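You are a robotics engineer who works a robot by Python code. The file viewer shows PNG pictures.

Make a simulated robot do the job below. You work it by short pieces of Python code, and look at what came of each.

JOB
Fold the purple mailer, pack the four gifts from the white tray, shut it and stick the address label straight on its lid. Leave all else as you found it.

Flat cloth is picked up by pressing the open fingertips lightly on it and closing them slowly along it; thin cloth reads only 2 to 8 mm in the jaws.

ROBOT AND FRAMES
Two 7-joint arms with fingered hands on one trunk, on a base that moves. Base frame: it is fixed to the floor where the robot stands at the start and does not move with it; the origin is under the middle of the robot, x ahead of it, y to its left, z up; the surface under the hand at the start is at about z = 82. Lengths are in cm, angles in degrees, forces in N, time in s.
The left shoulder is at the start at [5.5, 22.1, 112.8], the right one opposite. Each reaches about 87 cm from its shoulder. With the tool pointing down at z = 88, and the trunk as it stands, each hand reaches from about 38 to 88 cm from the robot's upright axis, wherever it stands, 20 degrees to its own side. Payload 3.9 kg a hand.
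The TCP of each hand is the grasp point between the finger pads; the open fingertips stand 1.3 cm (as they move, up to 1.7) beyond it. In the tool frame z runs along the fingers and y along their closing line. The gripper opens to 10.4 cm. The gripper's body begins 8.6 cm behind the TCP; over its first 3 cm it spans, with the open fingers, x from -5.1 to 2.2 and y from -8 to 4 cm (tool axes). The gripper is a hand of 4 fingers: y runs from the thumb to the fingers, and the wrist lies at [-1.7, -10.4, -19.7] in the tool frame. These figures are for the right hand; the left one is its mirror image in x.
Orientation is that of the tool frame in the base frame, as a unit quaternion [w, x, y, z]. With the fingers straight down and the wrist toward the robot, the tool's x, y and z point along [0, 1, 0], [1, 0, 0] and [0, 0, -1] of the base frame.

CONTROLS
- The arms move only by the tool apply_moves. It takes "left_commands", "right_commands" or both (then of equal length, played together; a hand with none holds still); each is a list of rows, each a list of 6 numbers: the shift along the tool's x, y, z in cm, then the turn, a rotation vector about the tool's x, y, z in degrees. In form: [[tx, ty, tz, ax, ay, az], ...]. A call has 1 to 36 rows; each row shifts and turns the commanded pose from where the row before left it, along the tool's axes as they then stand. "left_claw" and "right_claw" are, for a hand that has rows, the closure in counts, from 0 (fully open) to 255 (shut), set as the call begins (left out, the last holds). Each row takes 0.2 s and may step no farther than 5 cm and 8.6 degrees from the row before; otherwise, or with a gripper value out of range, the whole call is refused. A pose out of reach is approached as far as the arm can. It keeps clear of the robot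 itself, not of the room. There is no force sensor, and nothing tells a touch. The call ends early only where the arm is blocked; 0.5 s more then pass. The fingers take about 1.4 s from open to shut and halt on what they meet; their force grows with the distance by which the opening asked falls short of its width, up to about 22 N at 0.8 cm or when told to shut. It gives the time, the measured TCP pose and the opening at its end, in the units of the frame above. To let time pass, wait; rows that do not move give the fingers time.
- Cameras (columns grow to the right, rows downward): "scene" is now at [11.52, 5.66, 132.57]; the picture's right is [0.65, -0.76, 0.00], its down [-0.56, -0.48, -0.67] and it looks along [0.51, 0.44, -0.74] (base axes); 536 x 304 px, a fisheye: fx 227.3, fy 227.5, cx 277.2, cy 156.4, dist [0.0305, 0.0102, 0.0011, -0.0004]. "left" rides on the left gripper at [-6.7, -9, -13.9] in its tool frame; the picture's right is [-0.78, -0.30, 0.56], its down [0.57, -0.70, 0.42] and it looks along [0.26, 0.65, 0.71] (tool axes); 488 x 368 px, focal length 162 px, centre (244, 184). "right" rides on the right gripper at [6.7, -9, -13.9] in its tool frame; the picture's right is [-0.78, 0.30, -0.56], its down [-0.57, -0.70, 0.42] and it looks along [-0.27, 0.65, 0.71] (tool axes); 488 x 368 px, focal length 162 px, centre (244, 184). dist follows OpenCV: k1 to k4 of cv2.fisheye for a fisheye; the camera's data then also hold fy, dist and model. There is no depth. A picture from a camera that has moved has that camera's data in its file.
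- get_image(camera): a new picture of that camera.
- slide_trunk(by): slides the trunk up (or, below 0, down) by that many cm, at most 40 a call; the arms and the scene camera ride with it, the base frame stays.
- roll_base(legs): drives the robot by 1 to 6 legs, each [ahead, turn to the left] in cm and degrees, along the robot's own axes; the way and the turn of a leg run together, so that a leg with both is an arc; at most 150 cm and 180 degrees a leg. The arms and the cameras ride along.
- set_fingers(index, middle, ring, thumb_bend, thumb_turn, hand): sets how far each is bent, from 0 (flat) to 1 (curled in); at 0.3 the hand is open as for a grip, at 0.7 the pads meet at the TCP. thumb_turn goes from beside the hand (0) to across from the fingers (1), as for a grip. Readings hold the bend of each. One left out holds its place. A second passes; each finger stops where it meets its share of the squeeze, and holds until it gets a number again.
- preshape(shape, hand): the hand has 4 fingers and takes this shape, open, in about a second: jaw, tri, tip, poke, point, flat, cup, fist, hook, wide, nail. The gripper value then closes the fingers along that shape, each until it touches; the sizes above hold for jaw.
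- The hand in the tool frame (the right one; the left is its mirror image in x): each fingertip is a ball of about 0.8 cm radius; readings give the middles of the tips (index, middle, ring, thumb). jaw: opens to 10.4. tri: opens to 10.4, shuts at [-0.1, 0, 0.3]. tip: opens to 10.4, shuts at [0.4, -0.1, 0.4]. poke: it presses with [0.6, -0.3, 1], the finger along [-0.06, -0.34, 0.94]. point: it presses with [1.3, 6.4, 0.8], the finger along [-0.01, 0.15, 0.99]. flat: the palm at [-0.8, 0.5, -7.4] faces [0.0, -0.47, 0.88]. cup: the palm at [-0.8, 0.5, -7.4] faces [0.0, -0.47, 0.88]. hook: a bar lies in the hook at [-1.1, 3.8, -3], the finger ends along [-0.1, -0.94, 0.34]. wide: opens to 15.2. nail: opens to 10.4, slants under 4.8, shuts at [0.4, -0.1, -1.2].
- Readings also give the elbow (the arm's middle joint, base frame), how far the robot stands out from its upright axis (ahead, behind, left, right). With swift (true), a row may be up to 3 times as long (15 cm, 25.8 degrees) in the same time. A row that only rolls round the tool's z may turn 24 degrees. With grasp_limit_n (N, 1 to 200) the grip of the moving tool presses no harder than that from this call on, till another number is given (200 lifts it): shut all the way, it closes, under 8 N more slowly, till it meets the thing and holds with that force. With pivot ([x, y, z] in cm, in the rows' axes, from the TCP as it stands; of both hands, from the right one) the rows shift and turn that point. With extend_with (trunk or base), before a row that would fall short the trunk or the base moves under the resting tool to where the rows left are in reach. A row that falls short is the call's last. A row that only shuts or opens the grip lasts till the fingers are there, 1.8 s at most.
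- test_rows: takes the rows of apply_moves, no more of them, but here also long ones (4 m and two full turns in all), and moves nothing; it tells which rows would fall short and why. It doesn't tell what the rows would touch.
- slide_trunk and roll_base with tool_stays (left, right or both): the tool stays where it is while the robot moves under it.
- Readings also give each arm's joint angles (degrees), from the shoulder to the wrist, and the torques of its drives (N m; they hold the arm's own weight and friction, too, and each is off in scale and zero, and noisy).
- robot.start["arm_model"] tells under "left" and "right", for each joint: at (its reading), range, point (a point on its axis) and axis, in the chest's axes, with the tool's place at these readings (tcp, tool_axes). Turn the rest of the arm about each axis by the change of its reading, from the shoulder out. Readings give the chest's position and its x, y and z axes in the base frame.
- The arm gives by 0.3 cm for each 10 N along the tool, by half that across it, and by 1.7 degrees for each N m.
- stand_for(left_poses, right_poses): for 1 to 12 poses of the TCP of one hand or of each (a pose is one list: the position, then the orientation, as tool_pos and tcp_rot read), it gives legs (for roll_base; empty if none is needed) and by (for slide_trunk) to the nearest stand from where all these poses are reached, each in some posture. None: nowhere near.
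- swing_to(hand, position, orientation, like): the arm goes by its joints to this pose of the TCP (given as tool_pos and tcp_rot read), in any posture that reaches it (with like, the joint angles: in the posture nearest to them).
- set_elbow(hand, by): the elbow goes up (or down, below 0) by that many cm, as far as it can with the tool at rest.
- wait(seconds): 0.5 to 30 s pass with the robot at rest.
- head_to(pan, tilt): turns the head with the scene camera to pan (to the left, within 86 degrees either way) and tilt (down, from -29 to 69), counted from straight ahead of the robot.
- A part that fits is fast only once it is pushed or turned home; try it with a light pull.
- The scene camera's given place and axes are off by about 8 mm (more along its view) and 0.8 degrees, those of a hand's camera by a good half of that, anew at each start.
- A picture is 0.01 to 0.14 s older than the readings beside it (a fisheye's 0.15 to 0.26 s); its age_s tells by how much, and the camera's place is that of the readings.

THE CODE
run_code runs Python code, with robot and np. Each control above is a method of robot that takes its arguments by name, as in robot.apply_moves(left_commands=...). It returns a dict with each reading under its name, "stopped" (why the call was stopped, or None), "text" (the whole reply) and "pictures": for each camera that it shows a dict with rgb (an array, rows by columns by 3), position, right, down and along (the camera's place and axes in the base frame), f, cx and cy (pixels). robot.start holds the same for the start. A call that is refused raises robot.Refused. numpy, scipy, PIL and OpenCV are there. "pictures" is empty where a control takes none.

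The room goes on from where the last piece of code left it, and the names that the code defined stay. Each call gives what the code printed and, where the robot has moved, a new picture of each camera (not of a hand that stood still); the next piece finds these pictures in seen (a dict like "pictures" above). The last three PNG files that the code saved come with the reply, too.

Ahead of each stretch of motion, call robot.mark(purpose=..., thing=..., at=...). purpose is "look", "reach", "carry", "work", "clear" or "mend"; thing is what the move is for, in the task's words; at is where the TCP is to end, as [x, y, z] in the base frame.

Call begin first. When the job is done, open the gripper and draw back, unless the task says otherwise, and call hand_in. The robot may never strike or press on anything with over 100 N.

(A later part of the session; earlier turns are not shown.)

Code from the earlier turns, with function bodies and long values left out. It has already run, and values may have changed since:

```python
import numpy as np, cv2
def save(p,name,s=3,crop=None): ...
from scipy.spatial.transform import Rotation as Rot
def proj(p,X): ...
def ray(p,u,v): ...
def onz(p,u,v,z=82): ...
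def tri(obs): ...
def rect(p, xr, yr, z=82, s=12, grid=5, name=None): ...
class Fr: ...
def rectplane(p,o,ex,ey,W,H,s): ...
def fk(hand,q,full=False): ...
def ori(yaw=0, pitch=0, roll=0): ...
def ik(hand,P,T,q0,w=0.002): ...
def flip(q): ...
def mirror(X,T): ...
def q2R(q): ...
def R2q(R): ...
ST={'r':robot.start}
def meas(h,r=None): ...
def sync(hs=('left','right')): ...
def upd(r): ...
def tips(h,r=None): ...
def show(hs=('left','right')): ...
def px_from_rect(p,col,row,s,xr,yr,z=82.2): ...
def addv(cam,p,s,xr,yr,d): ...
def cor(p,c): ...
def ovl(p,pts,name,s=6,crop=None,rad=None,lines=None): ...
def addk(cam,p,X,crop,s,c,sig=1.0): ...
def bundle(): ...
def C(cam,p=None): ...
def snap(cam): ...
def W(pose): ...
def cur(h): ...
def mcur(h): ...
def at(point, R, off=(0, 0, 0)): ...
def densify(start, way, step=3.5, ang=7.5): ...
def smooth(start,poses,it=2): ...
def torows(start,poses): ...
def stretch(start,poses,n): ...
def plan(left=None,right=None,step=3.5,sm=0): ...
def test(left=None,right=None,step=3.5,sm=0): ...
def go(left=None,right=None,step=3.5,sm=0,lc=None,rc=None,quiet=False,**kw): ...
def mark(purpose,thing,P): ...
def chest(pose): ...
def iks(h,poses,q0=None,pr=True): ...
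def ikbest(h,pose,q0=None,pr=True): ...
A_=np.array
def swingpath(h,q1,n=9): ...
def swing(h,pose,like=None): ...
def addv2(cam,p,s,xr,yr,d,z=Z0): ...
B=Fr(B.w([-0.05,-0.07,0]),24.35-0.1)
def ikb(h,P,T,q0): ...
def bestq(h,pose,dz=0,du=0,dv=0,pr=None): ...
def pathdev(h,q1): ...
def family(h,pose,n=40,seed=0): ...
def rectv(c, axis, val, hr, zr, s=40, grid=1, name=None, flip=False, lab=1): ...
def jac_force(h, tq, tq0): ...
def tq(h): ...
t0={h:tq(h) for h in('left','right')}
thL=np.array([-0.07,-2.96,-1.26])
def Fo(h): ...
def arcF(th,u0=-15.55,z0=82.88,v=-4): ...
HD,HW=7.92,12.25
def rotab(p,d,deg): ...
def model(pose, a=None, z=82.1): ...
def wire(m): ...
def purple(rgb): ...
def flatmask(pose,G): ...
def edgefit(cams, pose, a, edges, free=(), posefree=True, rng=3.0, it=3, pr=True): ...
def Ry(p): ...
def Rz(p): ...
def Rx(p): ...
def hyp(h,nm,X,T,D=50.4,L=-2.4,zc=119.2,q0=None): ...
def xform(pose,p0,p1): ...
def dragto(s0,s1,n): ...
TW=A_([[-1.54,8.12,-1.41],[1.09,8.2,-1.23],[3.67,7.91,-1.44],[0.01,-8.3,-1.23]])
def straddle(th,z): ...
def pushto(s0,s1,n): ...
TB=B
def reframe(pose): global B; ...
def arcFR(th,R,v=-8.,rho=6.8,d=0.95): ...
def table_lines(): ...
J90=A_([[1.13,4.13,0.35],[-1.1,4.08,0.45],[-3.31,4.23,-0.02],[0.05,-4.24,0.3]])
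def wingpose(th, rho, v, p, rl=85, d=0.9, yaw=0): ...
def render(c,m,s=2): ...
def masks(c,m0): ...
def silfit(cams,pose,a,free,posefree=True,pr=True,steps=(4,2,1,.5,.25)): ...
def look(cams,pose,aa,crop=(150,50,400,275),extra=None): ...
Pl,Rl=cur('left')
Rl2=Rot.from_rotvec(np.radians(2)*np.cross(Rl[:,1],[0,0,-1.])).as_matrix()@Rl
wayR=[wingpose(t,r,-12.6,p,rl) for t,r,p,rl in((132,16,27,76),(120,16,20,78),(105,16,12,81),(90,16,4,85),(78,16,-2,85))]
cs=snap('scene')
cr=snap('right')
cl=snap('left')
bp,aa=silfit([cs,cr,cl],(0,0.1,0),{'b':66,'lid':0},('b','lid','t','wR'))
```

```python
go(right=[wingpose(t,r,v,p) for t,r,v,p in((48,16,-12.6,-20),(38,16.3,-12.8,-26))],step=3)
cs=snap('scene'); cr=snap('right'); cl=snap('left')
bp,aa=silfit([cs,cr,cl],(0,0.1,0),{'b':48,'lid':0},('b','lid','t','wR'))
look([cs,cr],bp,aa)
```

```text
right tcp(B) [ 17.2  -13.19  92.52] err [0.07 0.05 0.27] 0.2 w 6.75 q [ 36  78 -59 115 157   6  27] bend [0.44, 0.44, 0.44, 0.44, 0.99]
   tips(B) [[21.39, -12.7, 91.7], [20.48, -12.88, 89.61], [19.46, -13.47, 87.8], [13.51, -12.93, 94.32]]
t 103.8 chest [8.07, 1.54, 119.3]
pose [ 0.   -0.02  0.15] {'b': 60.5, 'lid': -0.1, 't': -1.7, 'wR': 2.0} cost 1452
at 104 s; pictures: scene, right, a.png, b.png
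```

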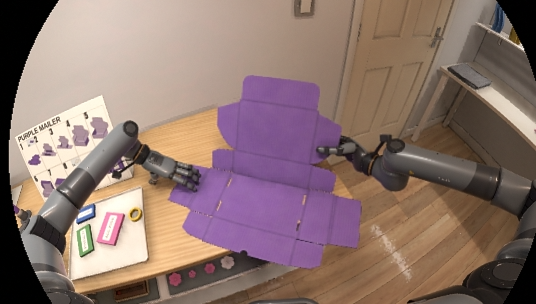

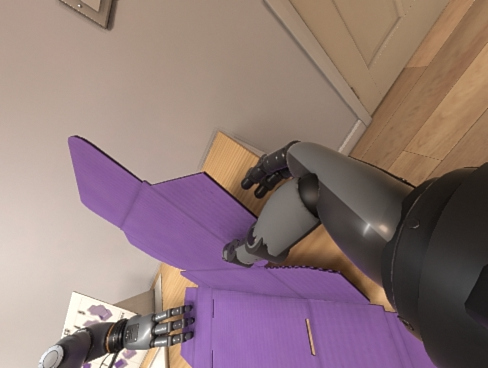

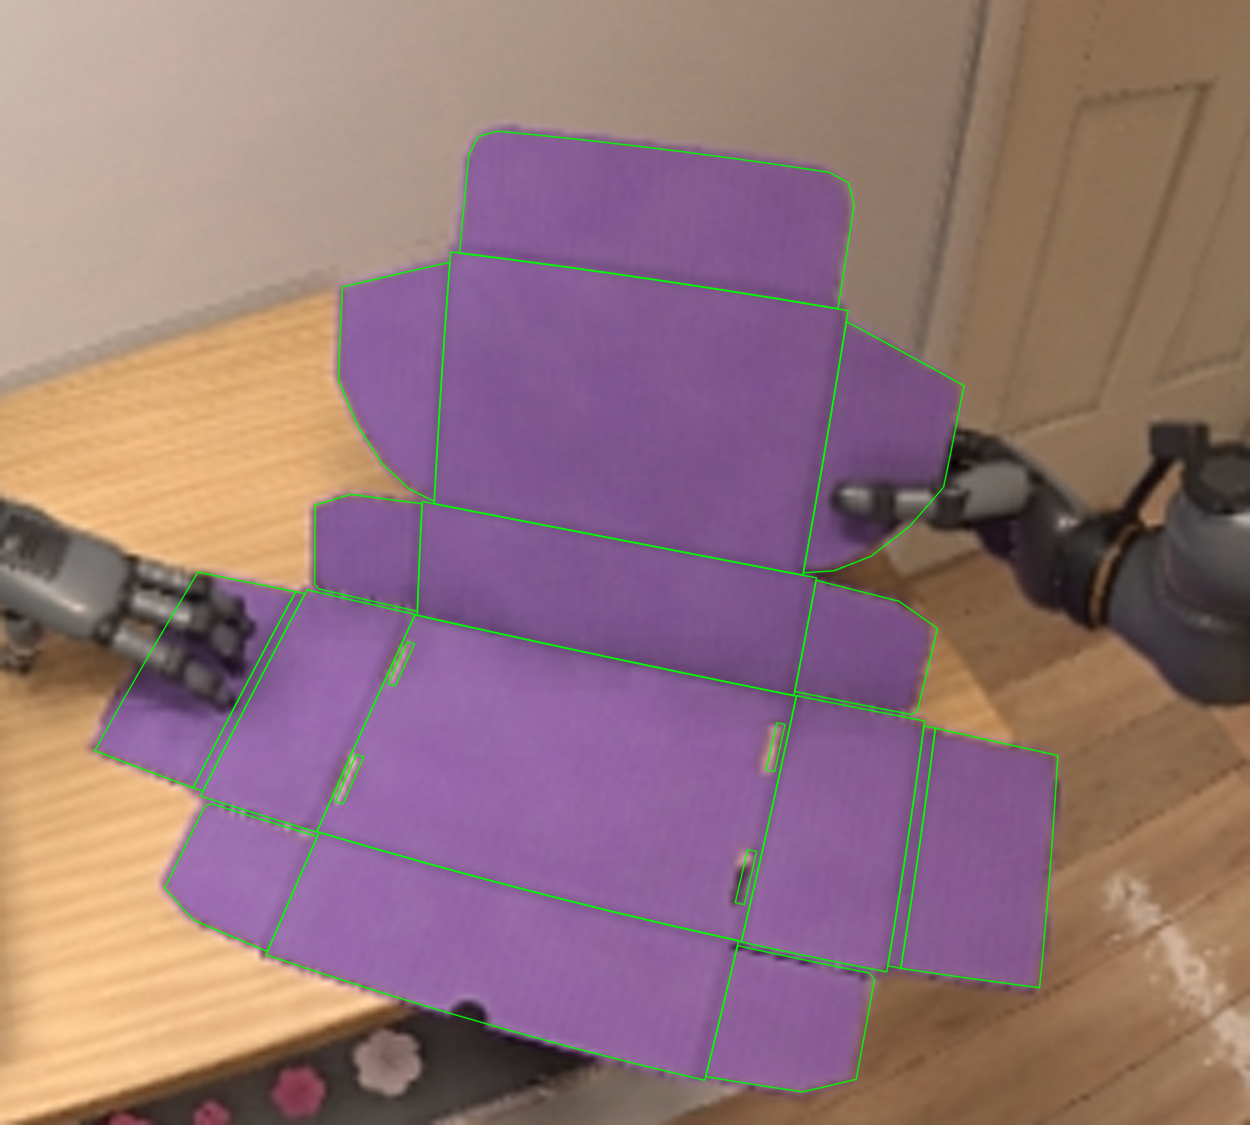

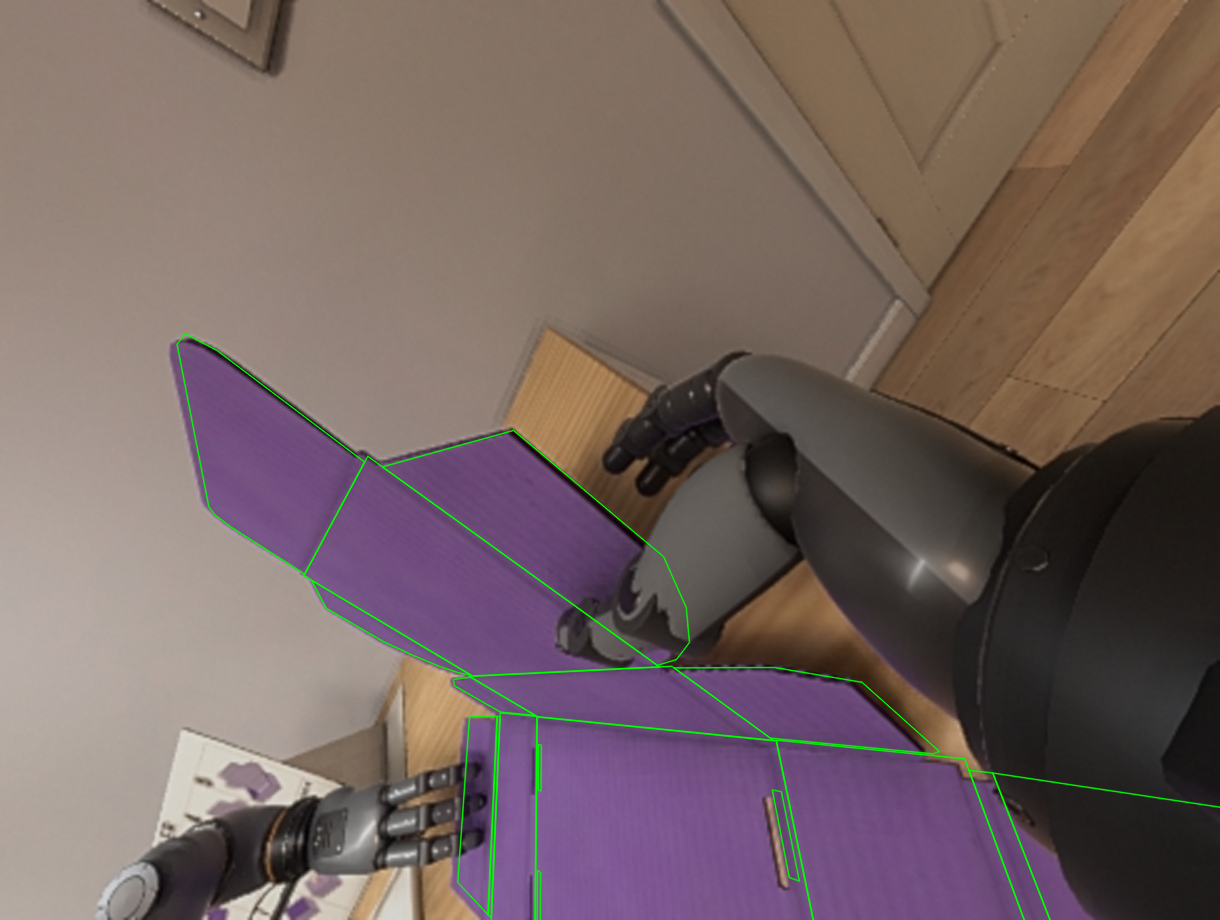

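```python
Pr,Rr=cur('right'); Pl,Rl=cur('left')
wayR=[(Pr+[-1,-8.5,1],Rr),(A_([7,-25,92.]),ori(45,0,35)),(A_([3,-16,88.]),ori(85,0,3)),(A_([3.2,-12,85.]),ori(88,0)),(A_([3.2,-12,83.9]),ori(88,0))]
test(right=wayR,sm=1)
wayL=[(Pl+[0,0,4],Rl),(A_([-4,16,88.]),ori(-50,5)),(A_([-5,4,88.]),ori(-8,15))]
test(left=wayL,sm=1)
print(B.l(ST['r']['chest position']),ST['r']['robot x, y, heading'][2]-B.a)
```

```text
24 rows: every row is in reach
right fingertips at the last pose, as now bent (base frame): [[53.0, 0.9, 83.7], [55.2, 0.4, 83.7], [57.3, -0.3, 84.0], [51.8, -7.4, 83.8]]
13 rows: every row is in reach
left fingertips at the last pose, as now bent (base frame): [[55.4, 9.8, 91.7], [56.5, 12.2, 91.5], [57.3, 14.6, 91.9], [41.0, 17.2, 87.3]]
[-41.71 -17.85 119.3 ] 18.497554557888865
at 104 s; pictures: scene
```

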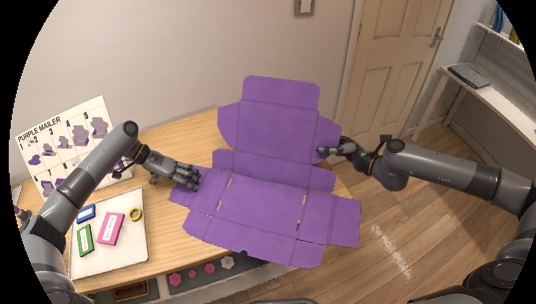

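```python
mark('reach','purple mailer (hold its base) and its front wall',[3.2,-12,83.1])
go(left=wayL,right=wayR,sm=1)
upd(robot.preshape(shape='nail',hand='left'))
upd(robot.roll_base(legs=[[-9,0]],tool_stays='right')); sync(('left',)); 
t0['right']=tq('right')
go(right=[(A_([3.2,-12,82.85]),ori(88,0))],step=0.5); print(Fo('right')); show(('left',))
cs=snap('scene'); cr=snap('right'); cl=snap('left')
bp,aa=silfit([cs,cr,cl],(0,0,0),{'b':60.5,'lid':0},('b','lid'))
look([cs,cr,cl],bp,aa,extra=table_lines())
```

```text
left tcp(B) [-4.88  3.92 88.03] err [ 0.12 -0.08  0.03] 0.5 w 15.18 q [ -7  48 -42 142  -3 -56  40] bend [0.13, 0.16, 0.13, 0.0, 0.96]
   tips(B) [[2.47, 1.37, 91.72], [2.92, 3.93, 91.56], [3.18, 6.6, 91.79], [-13.27, 5.11, 87.21]]
right tcp(B) [  3.17 -11.99  84.03] err [-0.03  0.01  0.13] 0.2 w 6.75 q [ 25  62 -49 128  62 -52  -8] bend [0.44, 0.44, 0.44, 0.44, 0.99]
   tips(B) [[2.18, -7.83, 83.63], [4.46, -7.81, 83.62], [6.57, -8.01, 84.03], [3.0, -16.1, 83.77]]
t 109.6 chest [8.1, 1.83, 119.12]
right tcp(B) [  3.26 -12.04  83.62] err [ 0.06 -0.04  0.77] 0.4 w 6.68 q [ 36  52 -49 109  72 -54 -19] bend [0.44, 0.44, 0.44, 0.44, 0.99]
   tips(B) [[2.27, -7.87, 83.24], [4.55, -8.08, 83.18], [6.67, -8.05, 83.67], [3.09, -16.15, 83.33]]
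t 113.7 chest [-0.72, 0.98, 119.16]
[ 0.8 -2.3  9.5]
left tcp(B) [-13.5    0.97  88.12] err [-0.21 -0.08 -0.01] 0.2 w 10.09 q [ -7  48 -42 142  -3 -56  40] bend [0.3, 0.93, 0.95, 0.32, 0.98]
   tips(B) [[-8.03, -1.0, 89.33], [-14.93, 2.33, 92.39], [-15.18, 4.33, 93.11], [-19.11, 1.77, 86.42]]
t 113.7 chest [-0.72, 0.98, 119.16]
pose [-0.25  1.62  0.3 ] {'b': 56.0, 'lid': 3.2} cost 3554
at 114 s; pictures: scene, right, left, a.png, b.png, c.png
```

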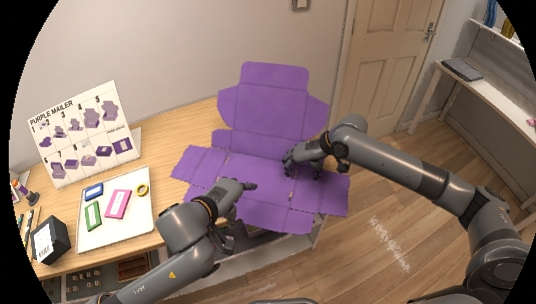

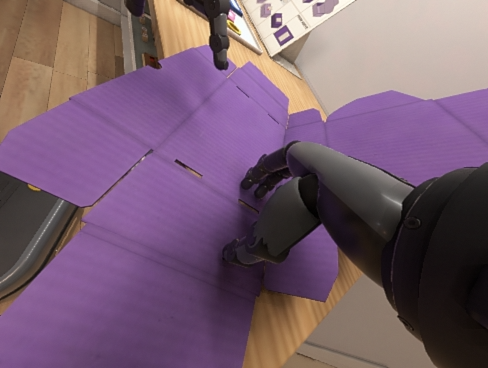

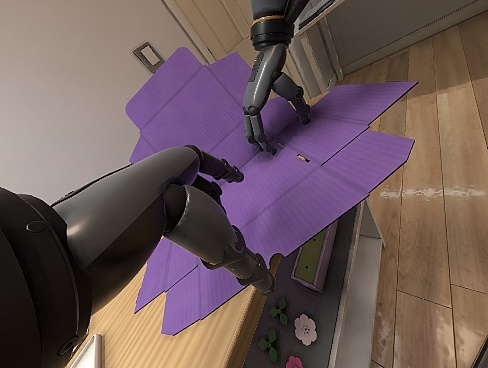

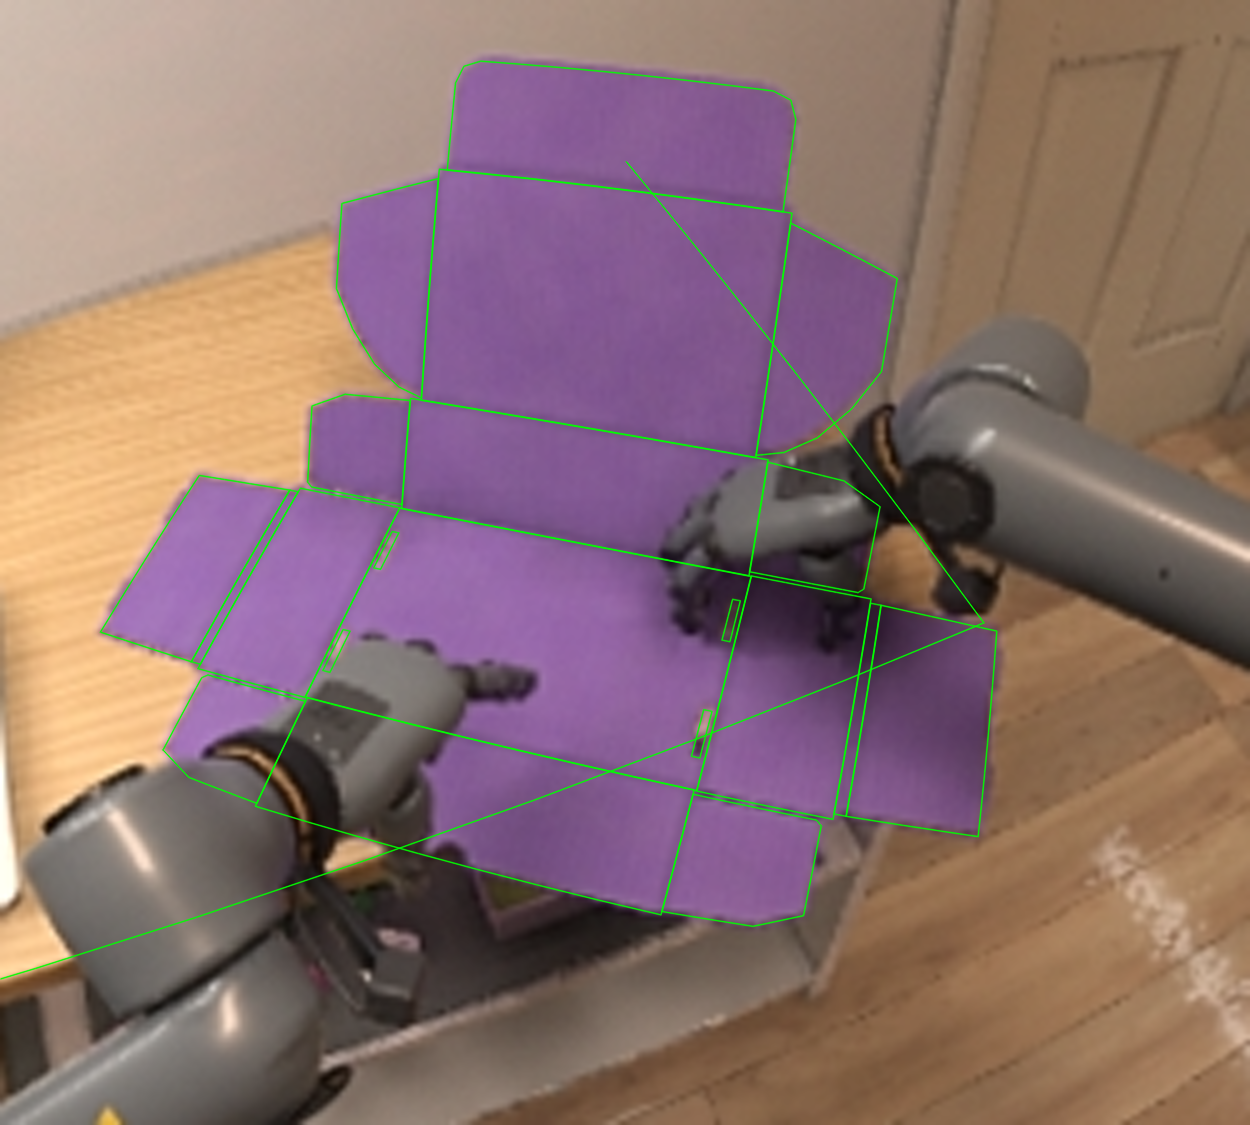

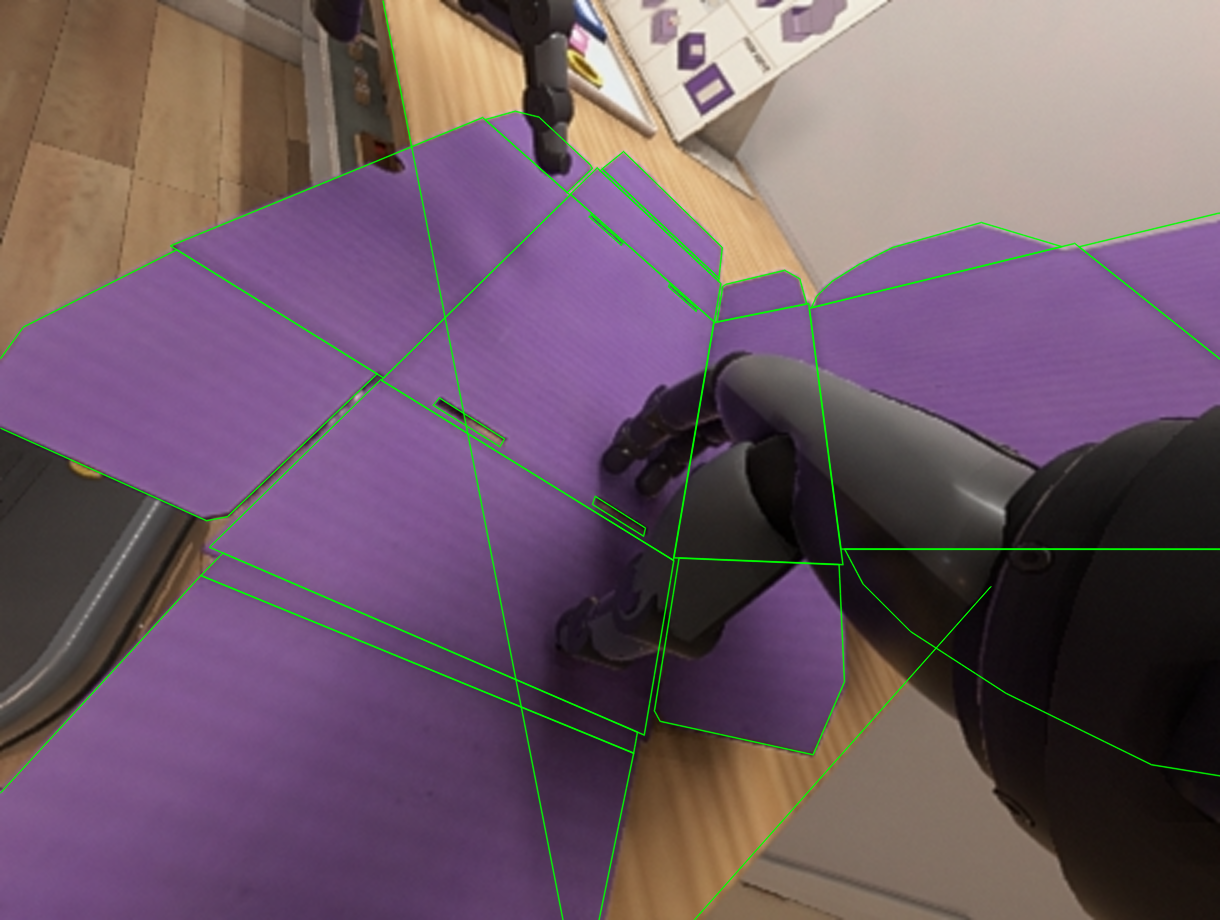

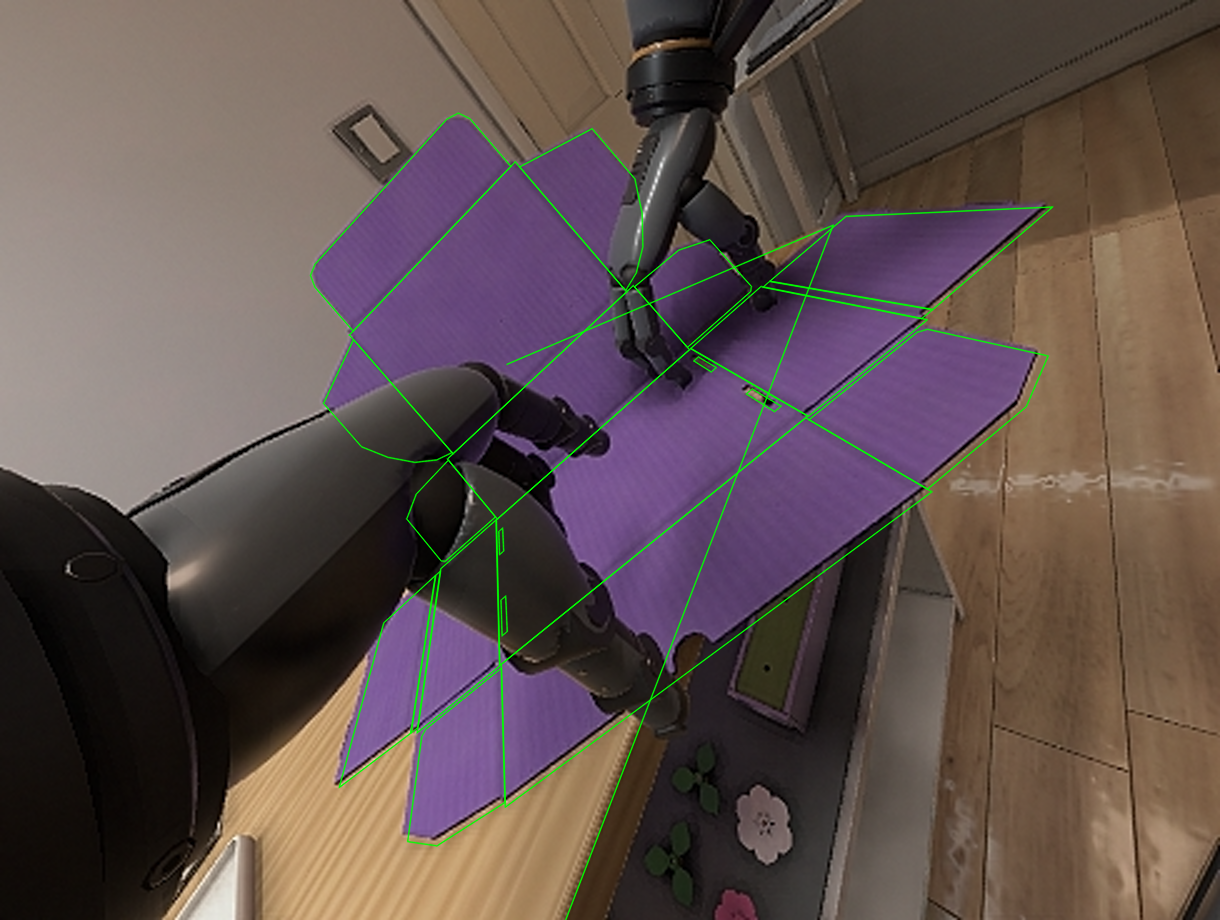

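```python
reframe(bp)
def arcFL(th,pt,v=-2.8,rho=6.6,d=0.95):
    a=np.radians(th); return at([-HD-rho*np.cos(a)-d*np.sin(a),v,82.1+rho*np.sin(a)-d*np.cos(a)],ori(0,pt),thL)
w0=[at([-18.2,-2,84],ori(0,24),thL),at([-17.6,-2.8,80.7],ori(0,26),thL),at([-14.9,-2.8,80.7],ori(0,26),thL)+(1.5,)]
w1=[arcFL(t,p,rho=r)+(1.6,) for t,p,r in((0,26,6.9),(12,26,6.9),(25,25,6.8),(40,23,6.7),(55,21,6.6),(70,19,6.5),(85,17,6.4),(100,15,6.3))]
w2=[arcFL(t,p,rho=6.3)+(1.6,) for t,p in((115,14),(130,13),(145,12),(158,12),(168,12))]
test(left=w0+w1+w2,step=2.5)
mark('reach','front wall of the purple mailer',w0[-1][0])
go(left=w0[:2],lc=150,step=1.8,quiet=True); print(ST['r']['left_fingertips'])
t0['left']=tq('left')
mark('work','front wall of the purple mailer',w1[-1][0])
go(left=w0[2:]+w1); 
cs=snap('scene'); cr=snap('right'); cl=snap('left')
bp,aa=silfit([cs,cr],(0,0,0),{'b':58,'lid':0,'f':100},('b','f'))
look([cs,cr,cl],bp,aa)
```

```text
27 rows: every row is in reach
left fingertips at the last pose, as now bent (base frame): [[58.7, 5.2, 84.6], [52.3, 9.1, 88.1], [52.3, 11.0, 88.8], [47.7, 9.1, 82.3]]
[[-1.01, 2.5, -1.3], [1.16, -0.42, -4.74], [3.05, -0.65, -5.5], [0.0, -3.02, -0.85]]
left tcp(B) [-4.87 -2.8  88.1 ] err [-0.29 -0.07  0.08] 0.3 w 4.25 q [  5  26 -44 127  -8 -67  38] bend [0.63, 0.93, 0.95, 0.42, 1.0]
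   tips(B) [[-2.49, -3.83, 90.02], [-6.49, -1.63, 92.44], [-6.96, 0.19, 93.01], [-8.11, -2.79, 88.58]]
t 118.7 chest [-0.68, 1.01, 119.18]
pose [ 2.94 -0.12 -9.  ] {'b': 53.0, 'f': 76.0} cost 2084
at 119 s; pictures: scene, right, left, a.png, b.png, c.png
```

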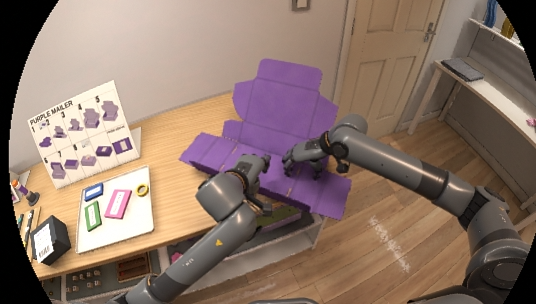

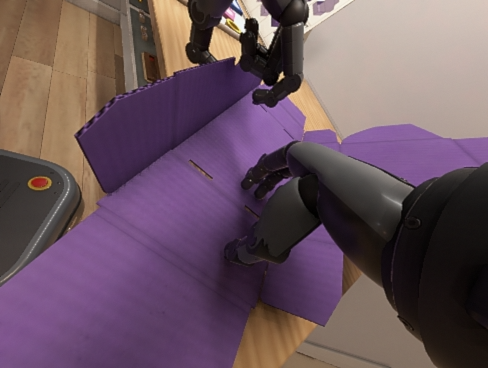

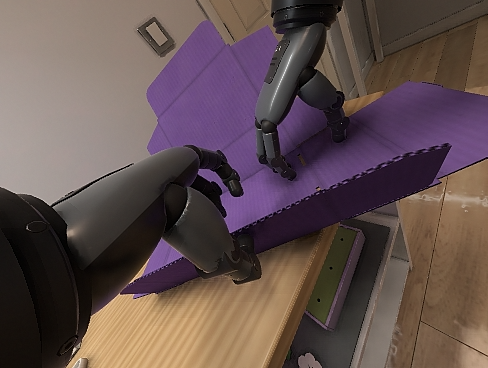

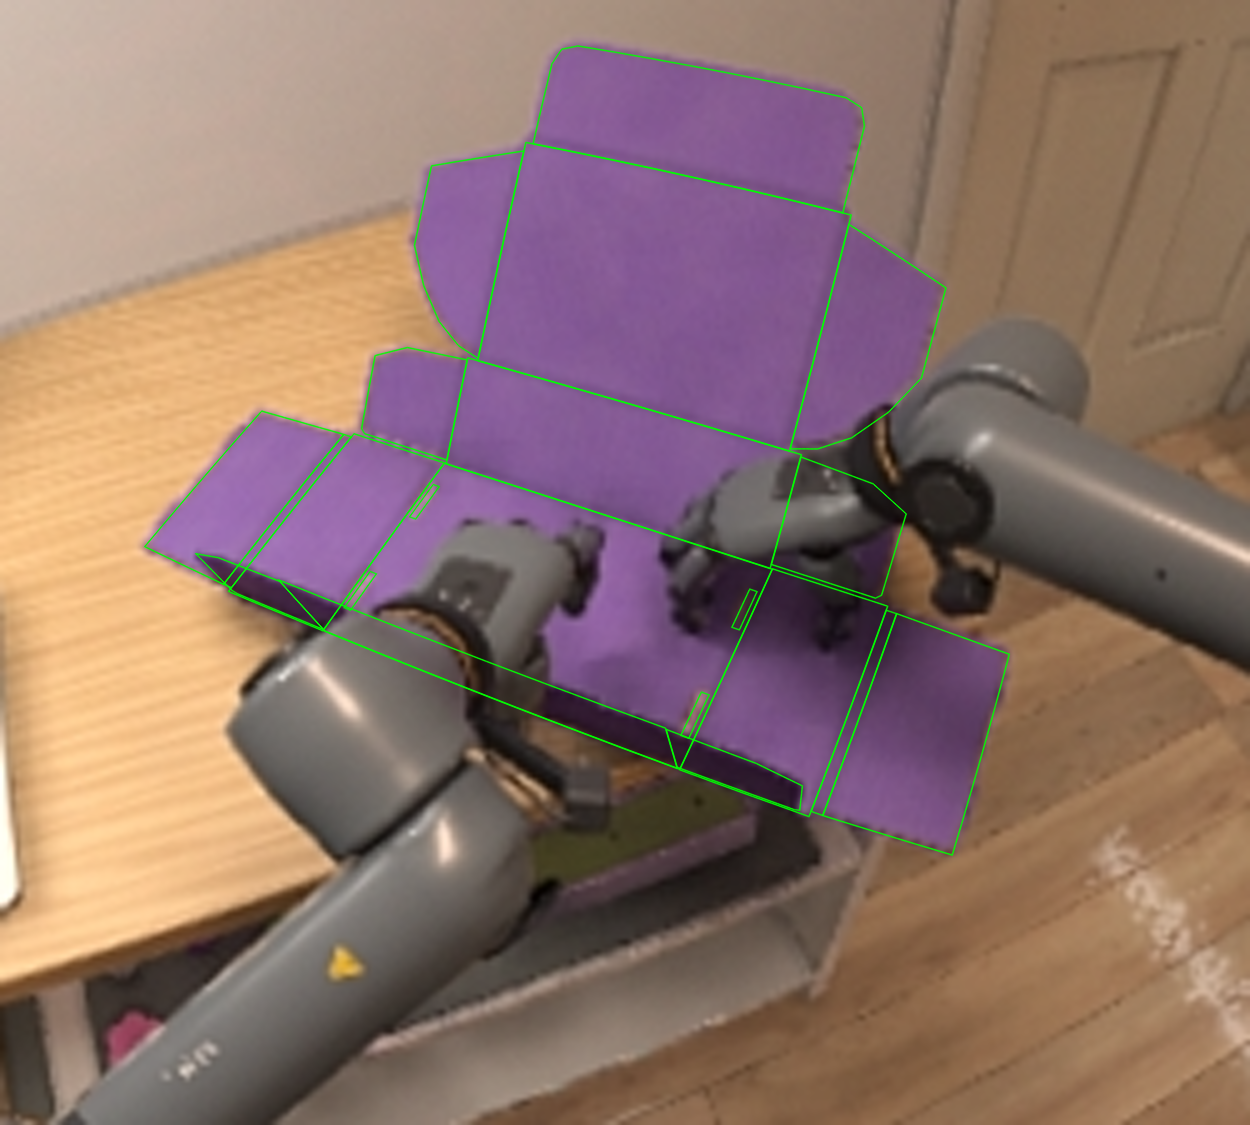

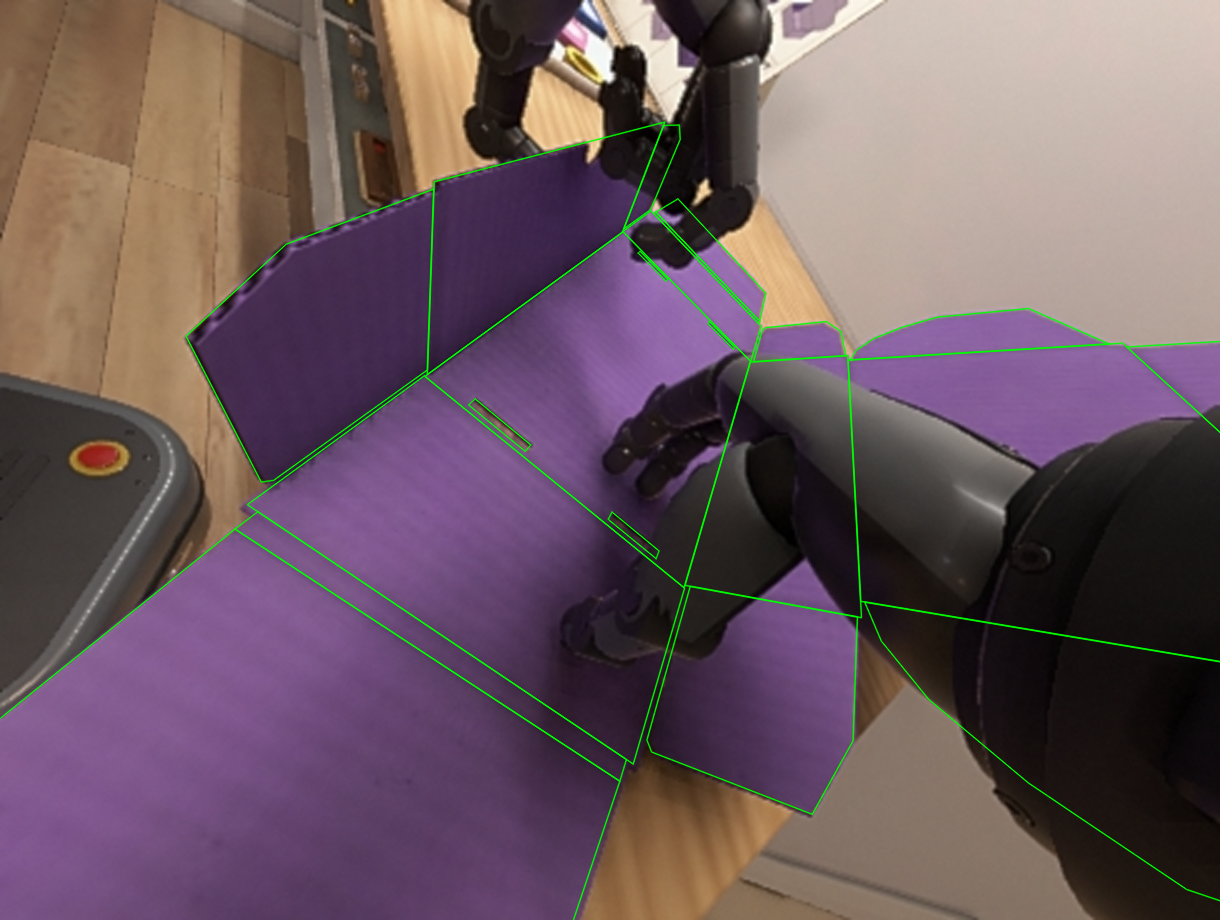

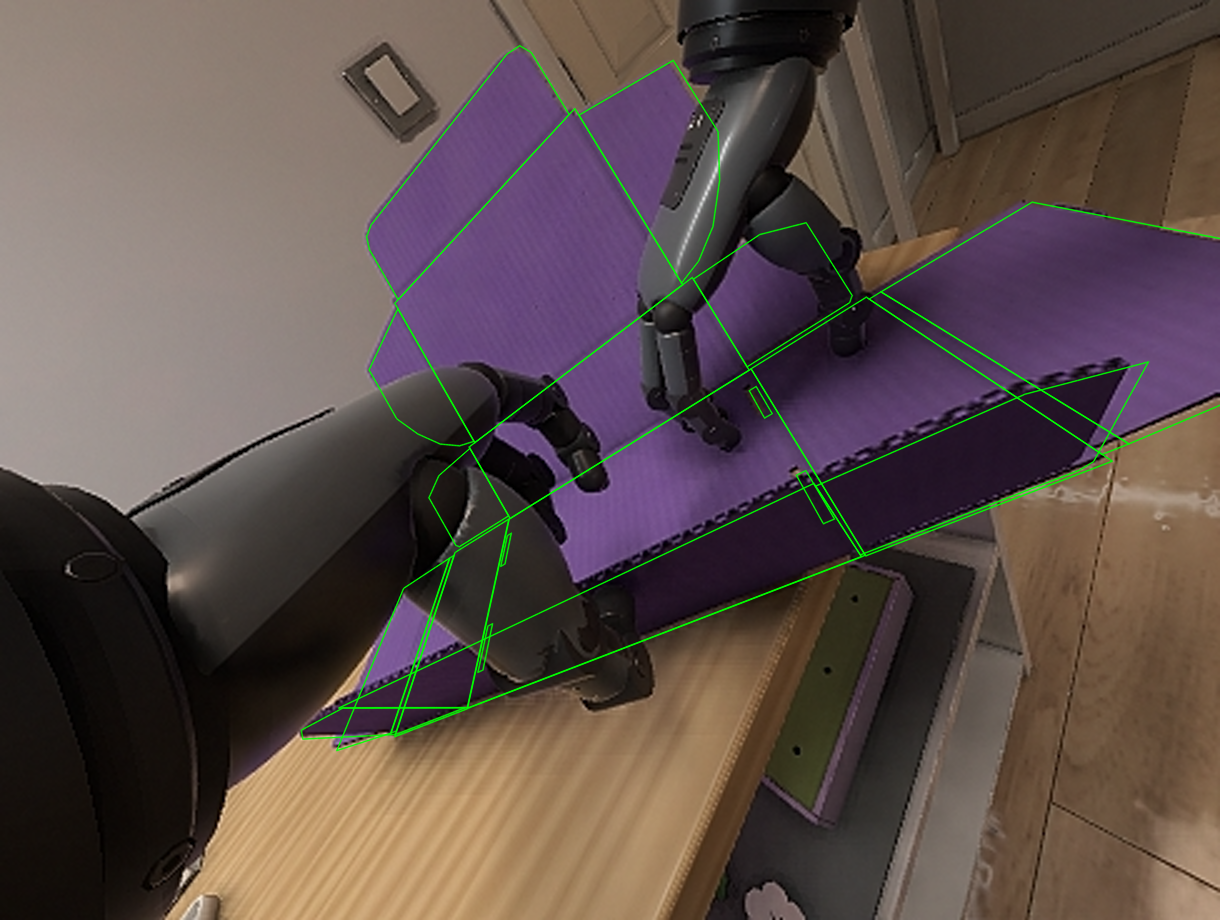

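```python
LOG=[]
def upd(r):
    ST['r']=r
    if r.get('stopped'): print('STOPPED:',r['stopped'])
    LOG.append({k:r[k] for k in r if k not in('pictures','text')})
    return r
reframe(bp); show()
Pr,Rr=cur('right')
go(right=[(Pr-[0,0,0.9],Rr)],step=0.5); print(Fo('right'))
def arcFL(th,pt,v=-3.0,rho=6.6,d=0.95,yaw=5):
    a=np.radians(th); return at([-HD-rho*np.cos(a)-d*np.sin(a),v,82.1+rho*np.sin(a)-d*np.cos(a)],ori(yaw,pt),thL)
thL=A_([0,-3.0,-1.0])
w2=[arcFL(t,p,rho=r)+(1.3,) for t,p,r in((88,15,6.6),(100,15,6.6),(112,14,6.6),(124,13,6.6),(136,12,6.5))]
mark('work','front wall of the purple mailer',arcFL(165,12)[0])
go(left=w2)
cs=snap('scene'); cr=snap('right'); cl=snap('left')
bp,aa=silfit([cs,cr],(0,0,0),{'b':53,'lid':0,'f':132},('b','f'))
look([cs,cr,cl],bp,aa)
```

```text
left tcp(B) [-7.29 -3.87 88.1 ] err [-0.28 -0.12  0.08] 0.3 w 4.25 q [  5  26 -44 127  -8 -67  38] bend [0.63, 0.93, 0.95, 0.42, 1.0]
   tips(B) [[-4.78, -4.51, 90.02], [-9.08, -2.97, 92.44], [-9.82, -1.24, 93.01], [-10.49, -4.36, 88.58]]
right tcp(B) [  2.59 -13.27  83.53] err [0.04 0.01 0.68] 0.1 w 6.33 q [ 36  52 -50 109  72 -54 -19] bend [0.45, 0.45, 0.44, 0.47, 1.0]
   tips(B) [[0.98, -9.3, 83.14], [3.25, -9.05, 83.18], [5.35, -8.82, 83.55], [3.22, -17.23, 83.29]]
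t 118.7 chest [-0.68, 1.01, 119.18]
right tcp(B) [  2.75 -13.18  83.36] err [0.2  0.1  1.41] 0.4 w 6.26 q [ 36  52 -50 109  72 -54 -19] bend [0.46, 0.46, 0.44, 0.46, 1.0]
   tips(B) [[1.3, -9.42, 82.98], [3.35, -9.11, 83.12], [5.51, -8.73, 83.41], [3.31, -17.32, 83.13]]
t 119.4 chest [-0.96, 1.08, 119.32]
[-0.4 -4.2 23.5]
left tcp(B) [-1.22 -2.89 87.21] err [-0.44 -0.16  0.27] 0.5 w 4.29 q [ 16  24 -43 114   3 -66  35] bend [0.63, 0.93, 0.95, 0.42, 1.0]
   tips(B) [[1.34, -3.71, 89.0], [-2.72, -1.88, 91.64], [-3.31, -0.11, 92.24], [-4.41, -3.16, 87.85]]
t 121.6 chest [-0.95, 1.07, 119.27]
pose [ 0.06  0.12 -0.15] {'b': 53.5, 'f': 134.0} cost 4004
at 122 s; pictures: scene, left, a.png, b.png, c.png
```

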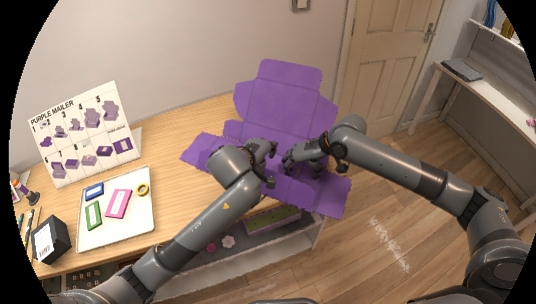

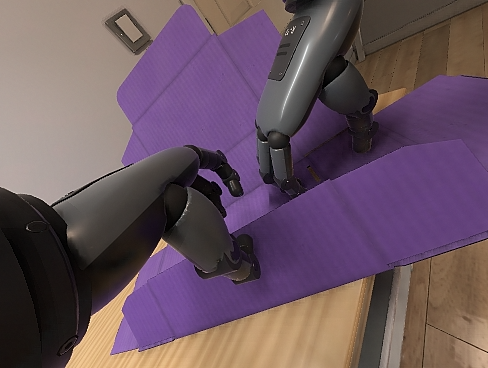

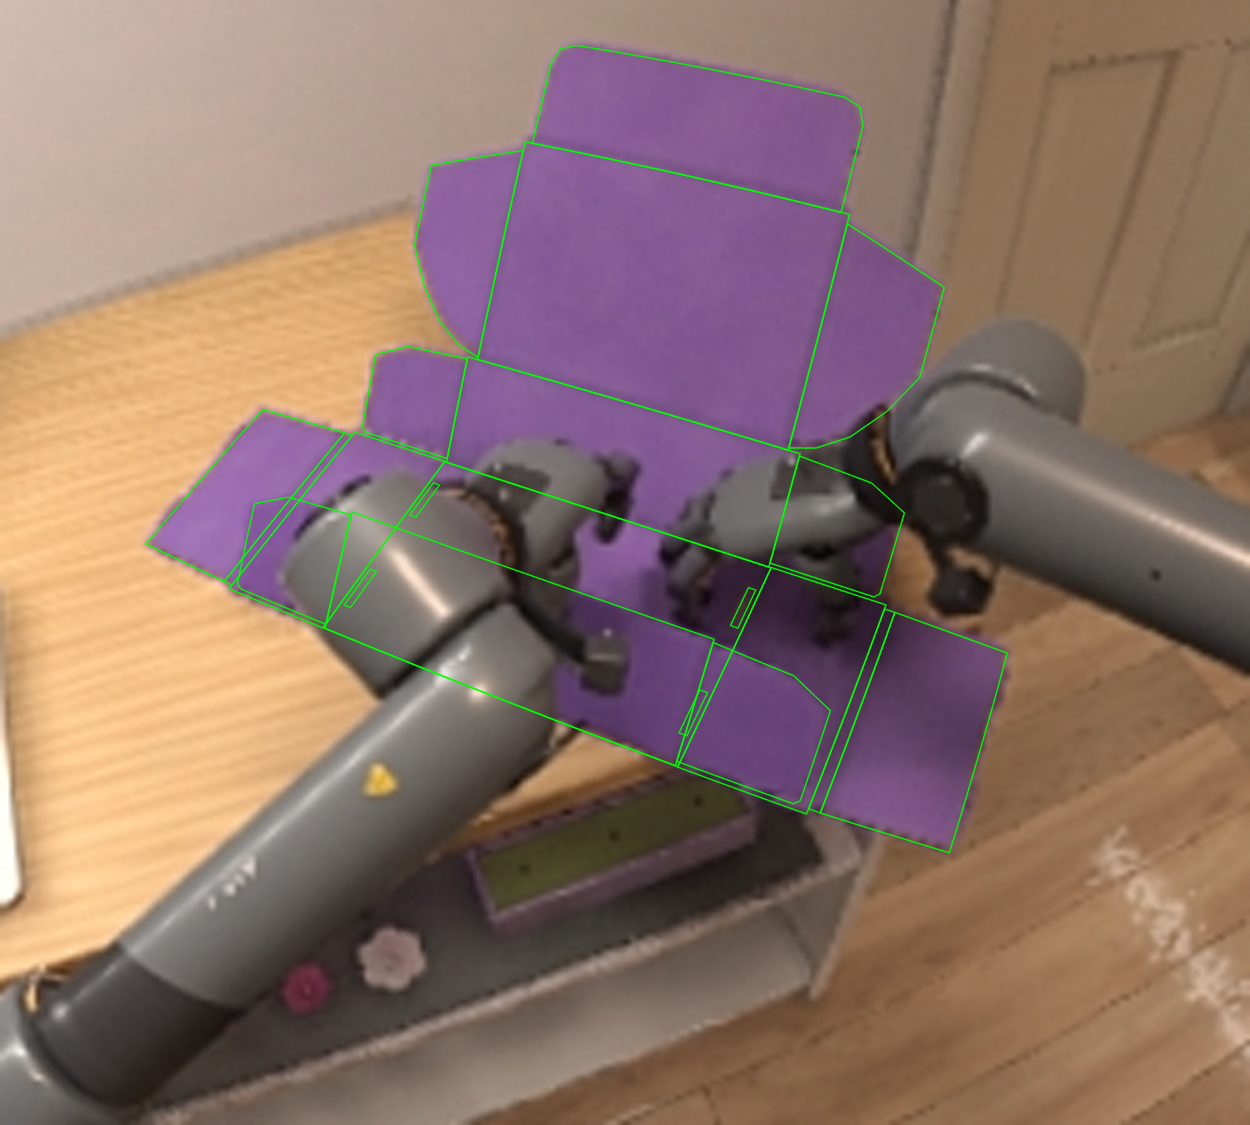

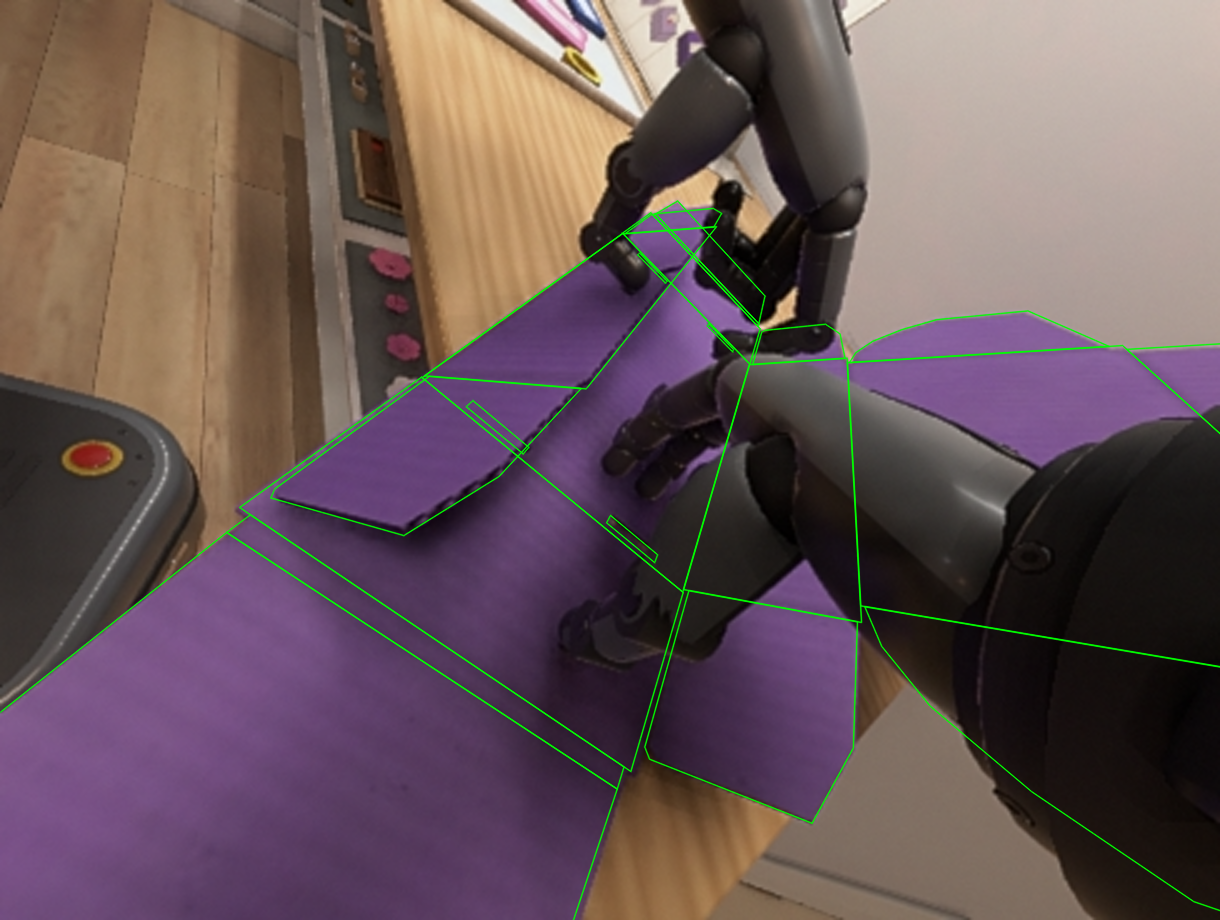

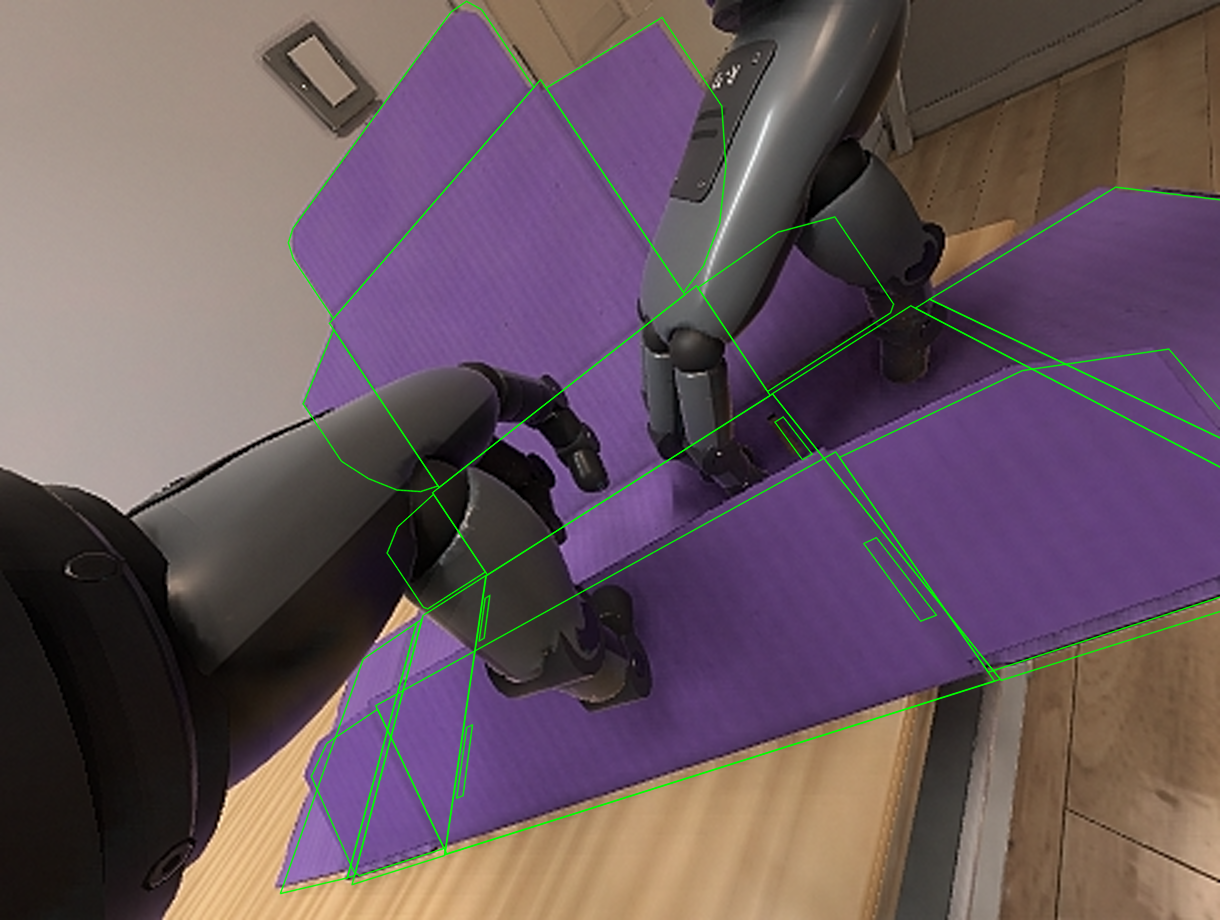

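```python
for t in (148,158,167):
    go(left=[arcFL(t,12,rho=6.5)],step=1.0); print(tq('left'))
    if np.linalg.norm(mcur('left')[0]-cur('left')[0])>1.1: break
cs=snap('scene'); cr=snap('right'); cl=snap('left')
look([cr,cl],(0,0,0),{'b':53,'f':t-3})
```

```text
left tcp(B) [-0.42 -2.94 86.67] err [-0.64 -0.21  0.67] 0.5 w 4.38 q [ 18  23 -43 112   3 -64  35] bend [0.63, 0.93, 0.95, 0.41, 1.0]
   tips(B) [[2.13, -3.76, 88.47], [-1.92, -1.91, 91.09], [-2.51, -0.14, 91.69], [-3.69, -3.21, 87.31]]
t 122.3 chest [-1.06, 1.05, 119.22]
[11.23 -0.45  3.62  4.86 -0.64  1.6   0.15]
left tcp(B) [ 0.27 -2.74 86.08] err [-0.61 -0.01  1.02] 0.5 w 4.38 q [ 18  23 -43 110   4 -63  34] bend [0.63, 0.93, 0.95, 0.41, 1.0]
   tips(B) [[2.82, -3.56, 87.87], [-1.23, -1.73, 90.51], [-1.82, 0.04, 91.11], [-3.0, -2.98, 86.82]]
t 123.0 chest [-1.32, 1.07, 119.18]
[ 9.03 -0.83  1.19  2.3   0.26  1.25  0.13]
at 123 s; pictures: scene, left, a.png, b.png
```

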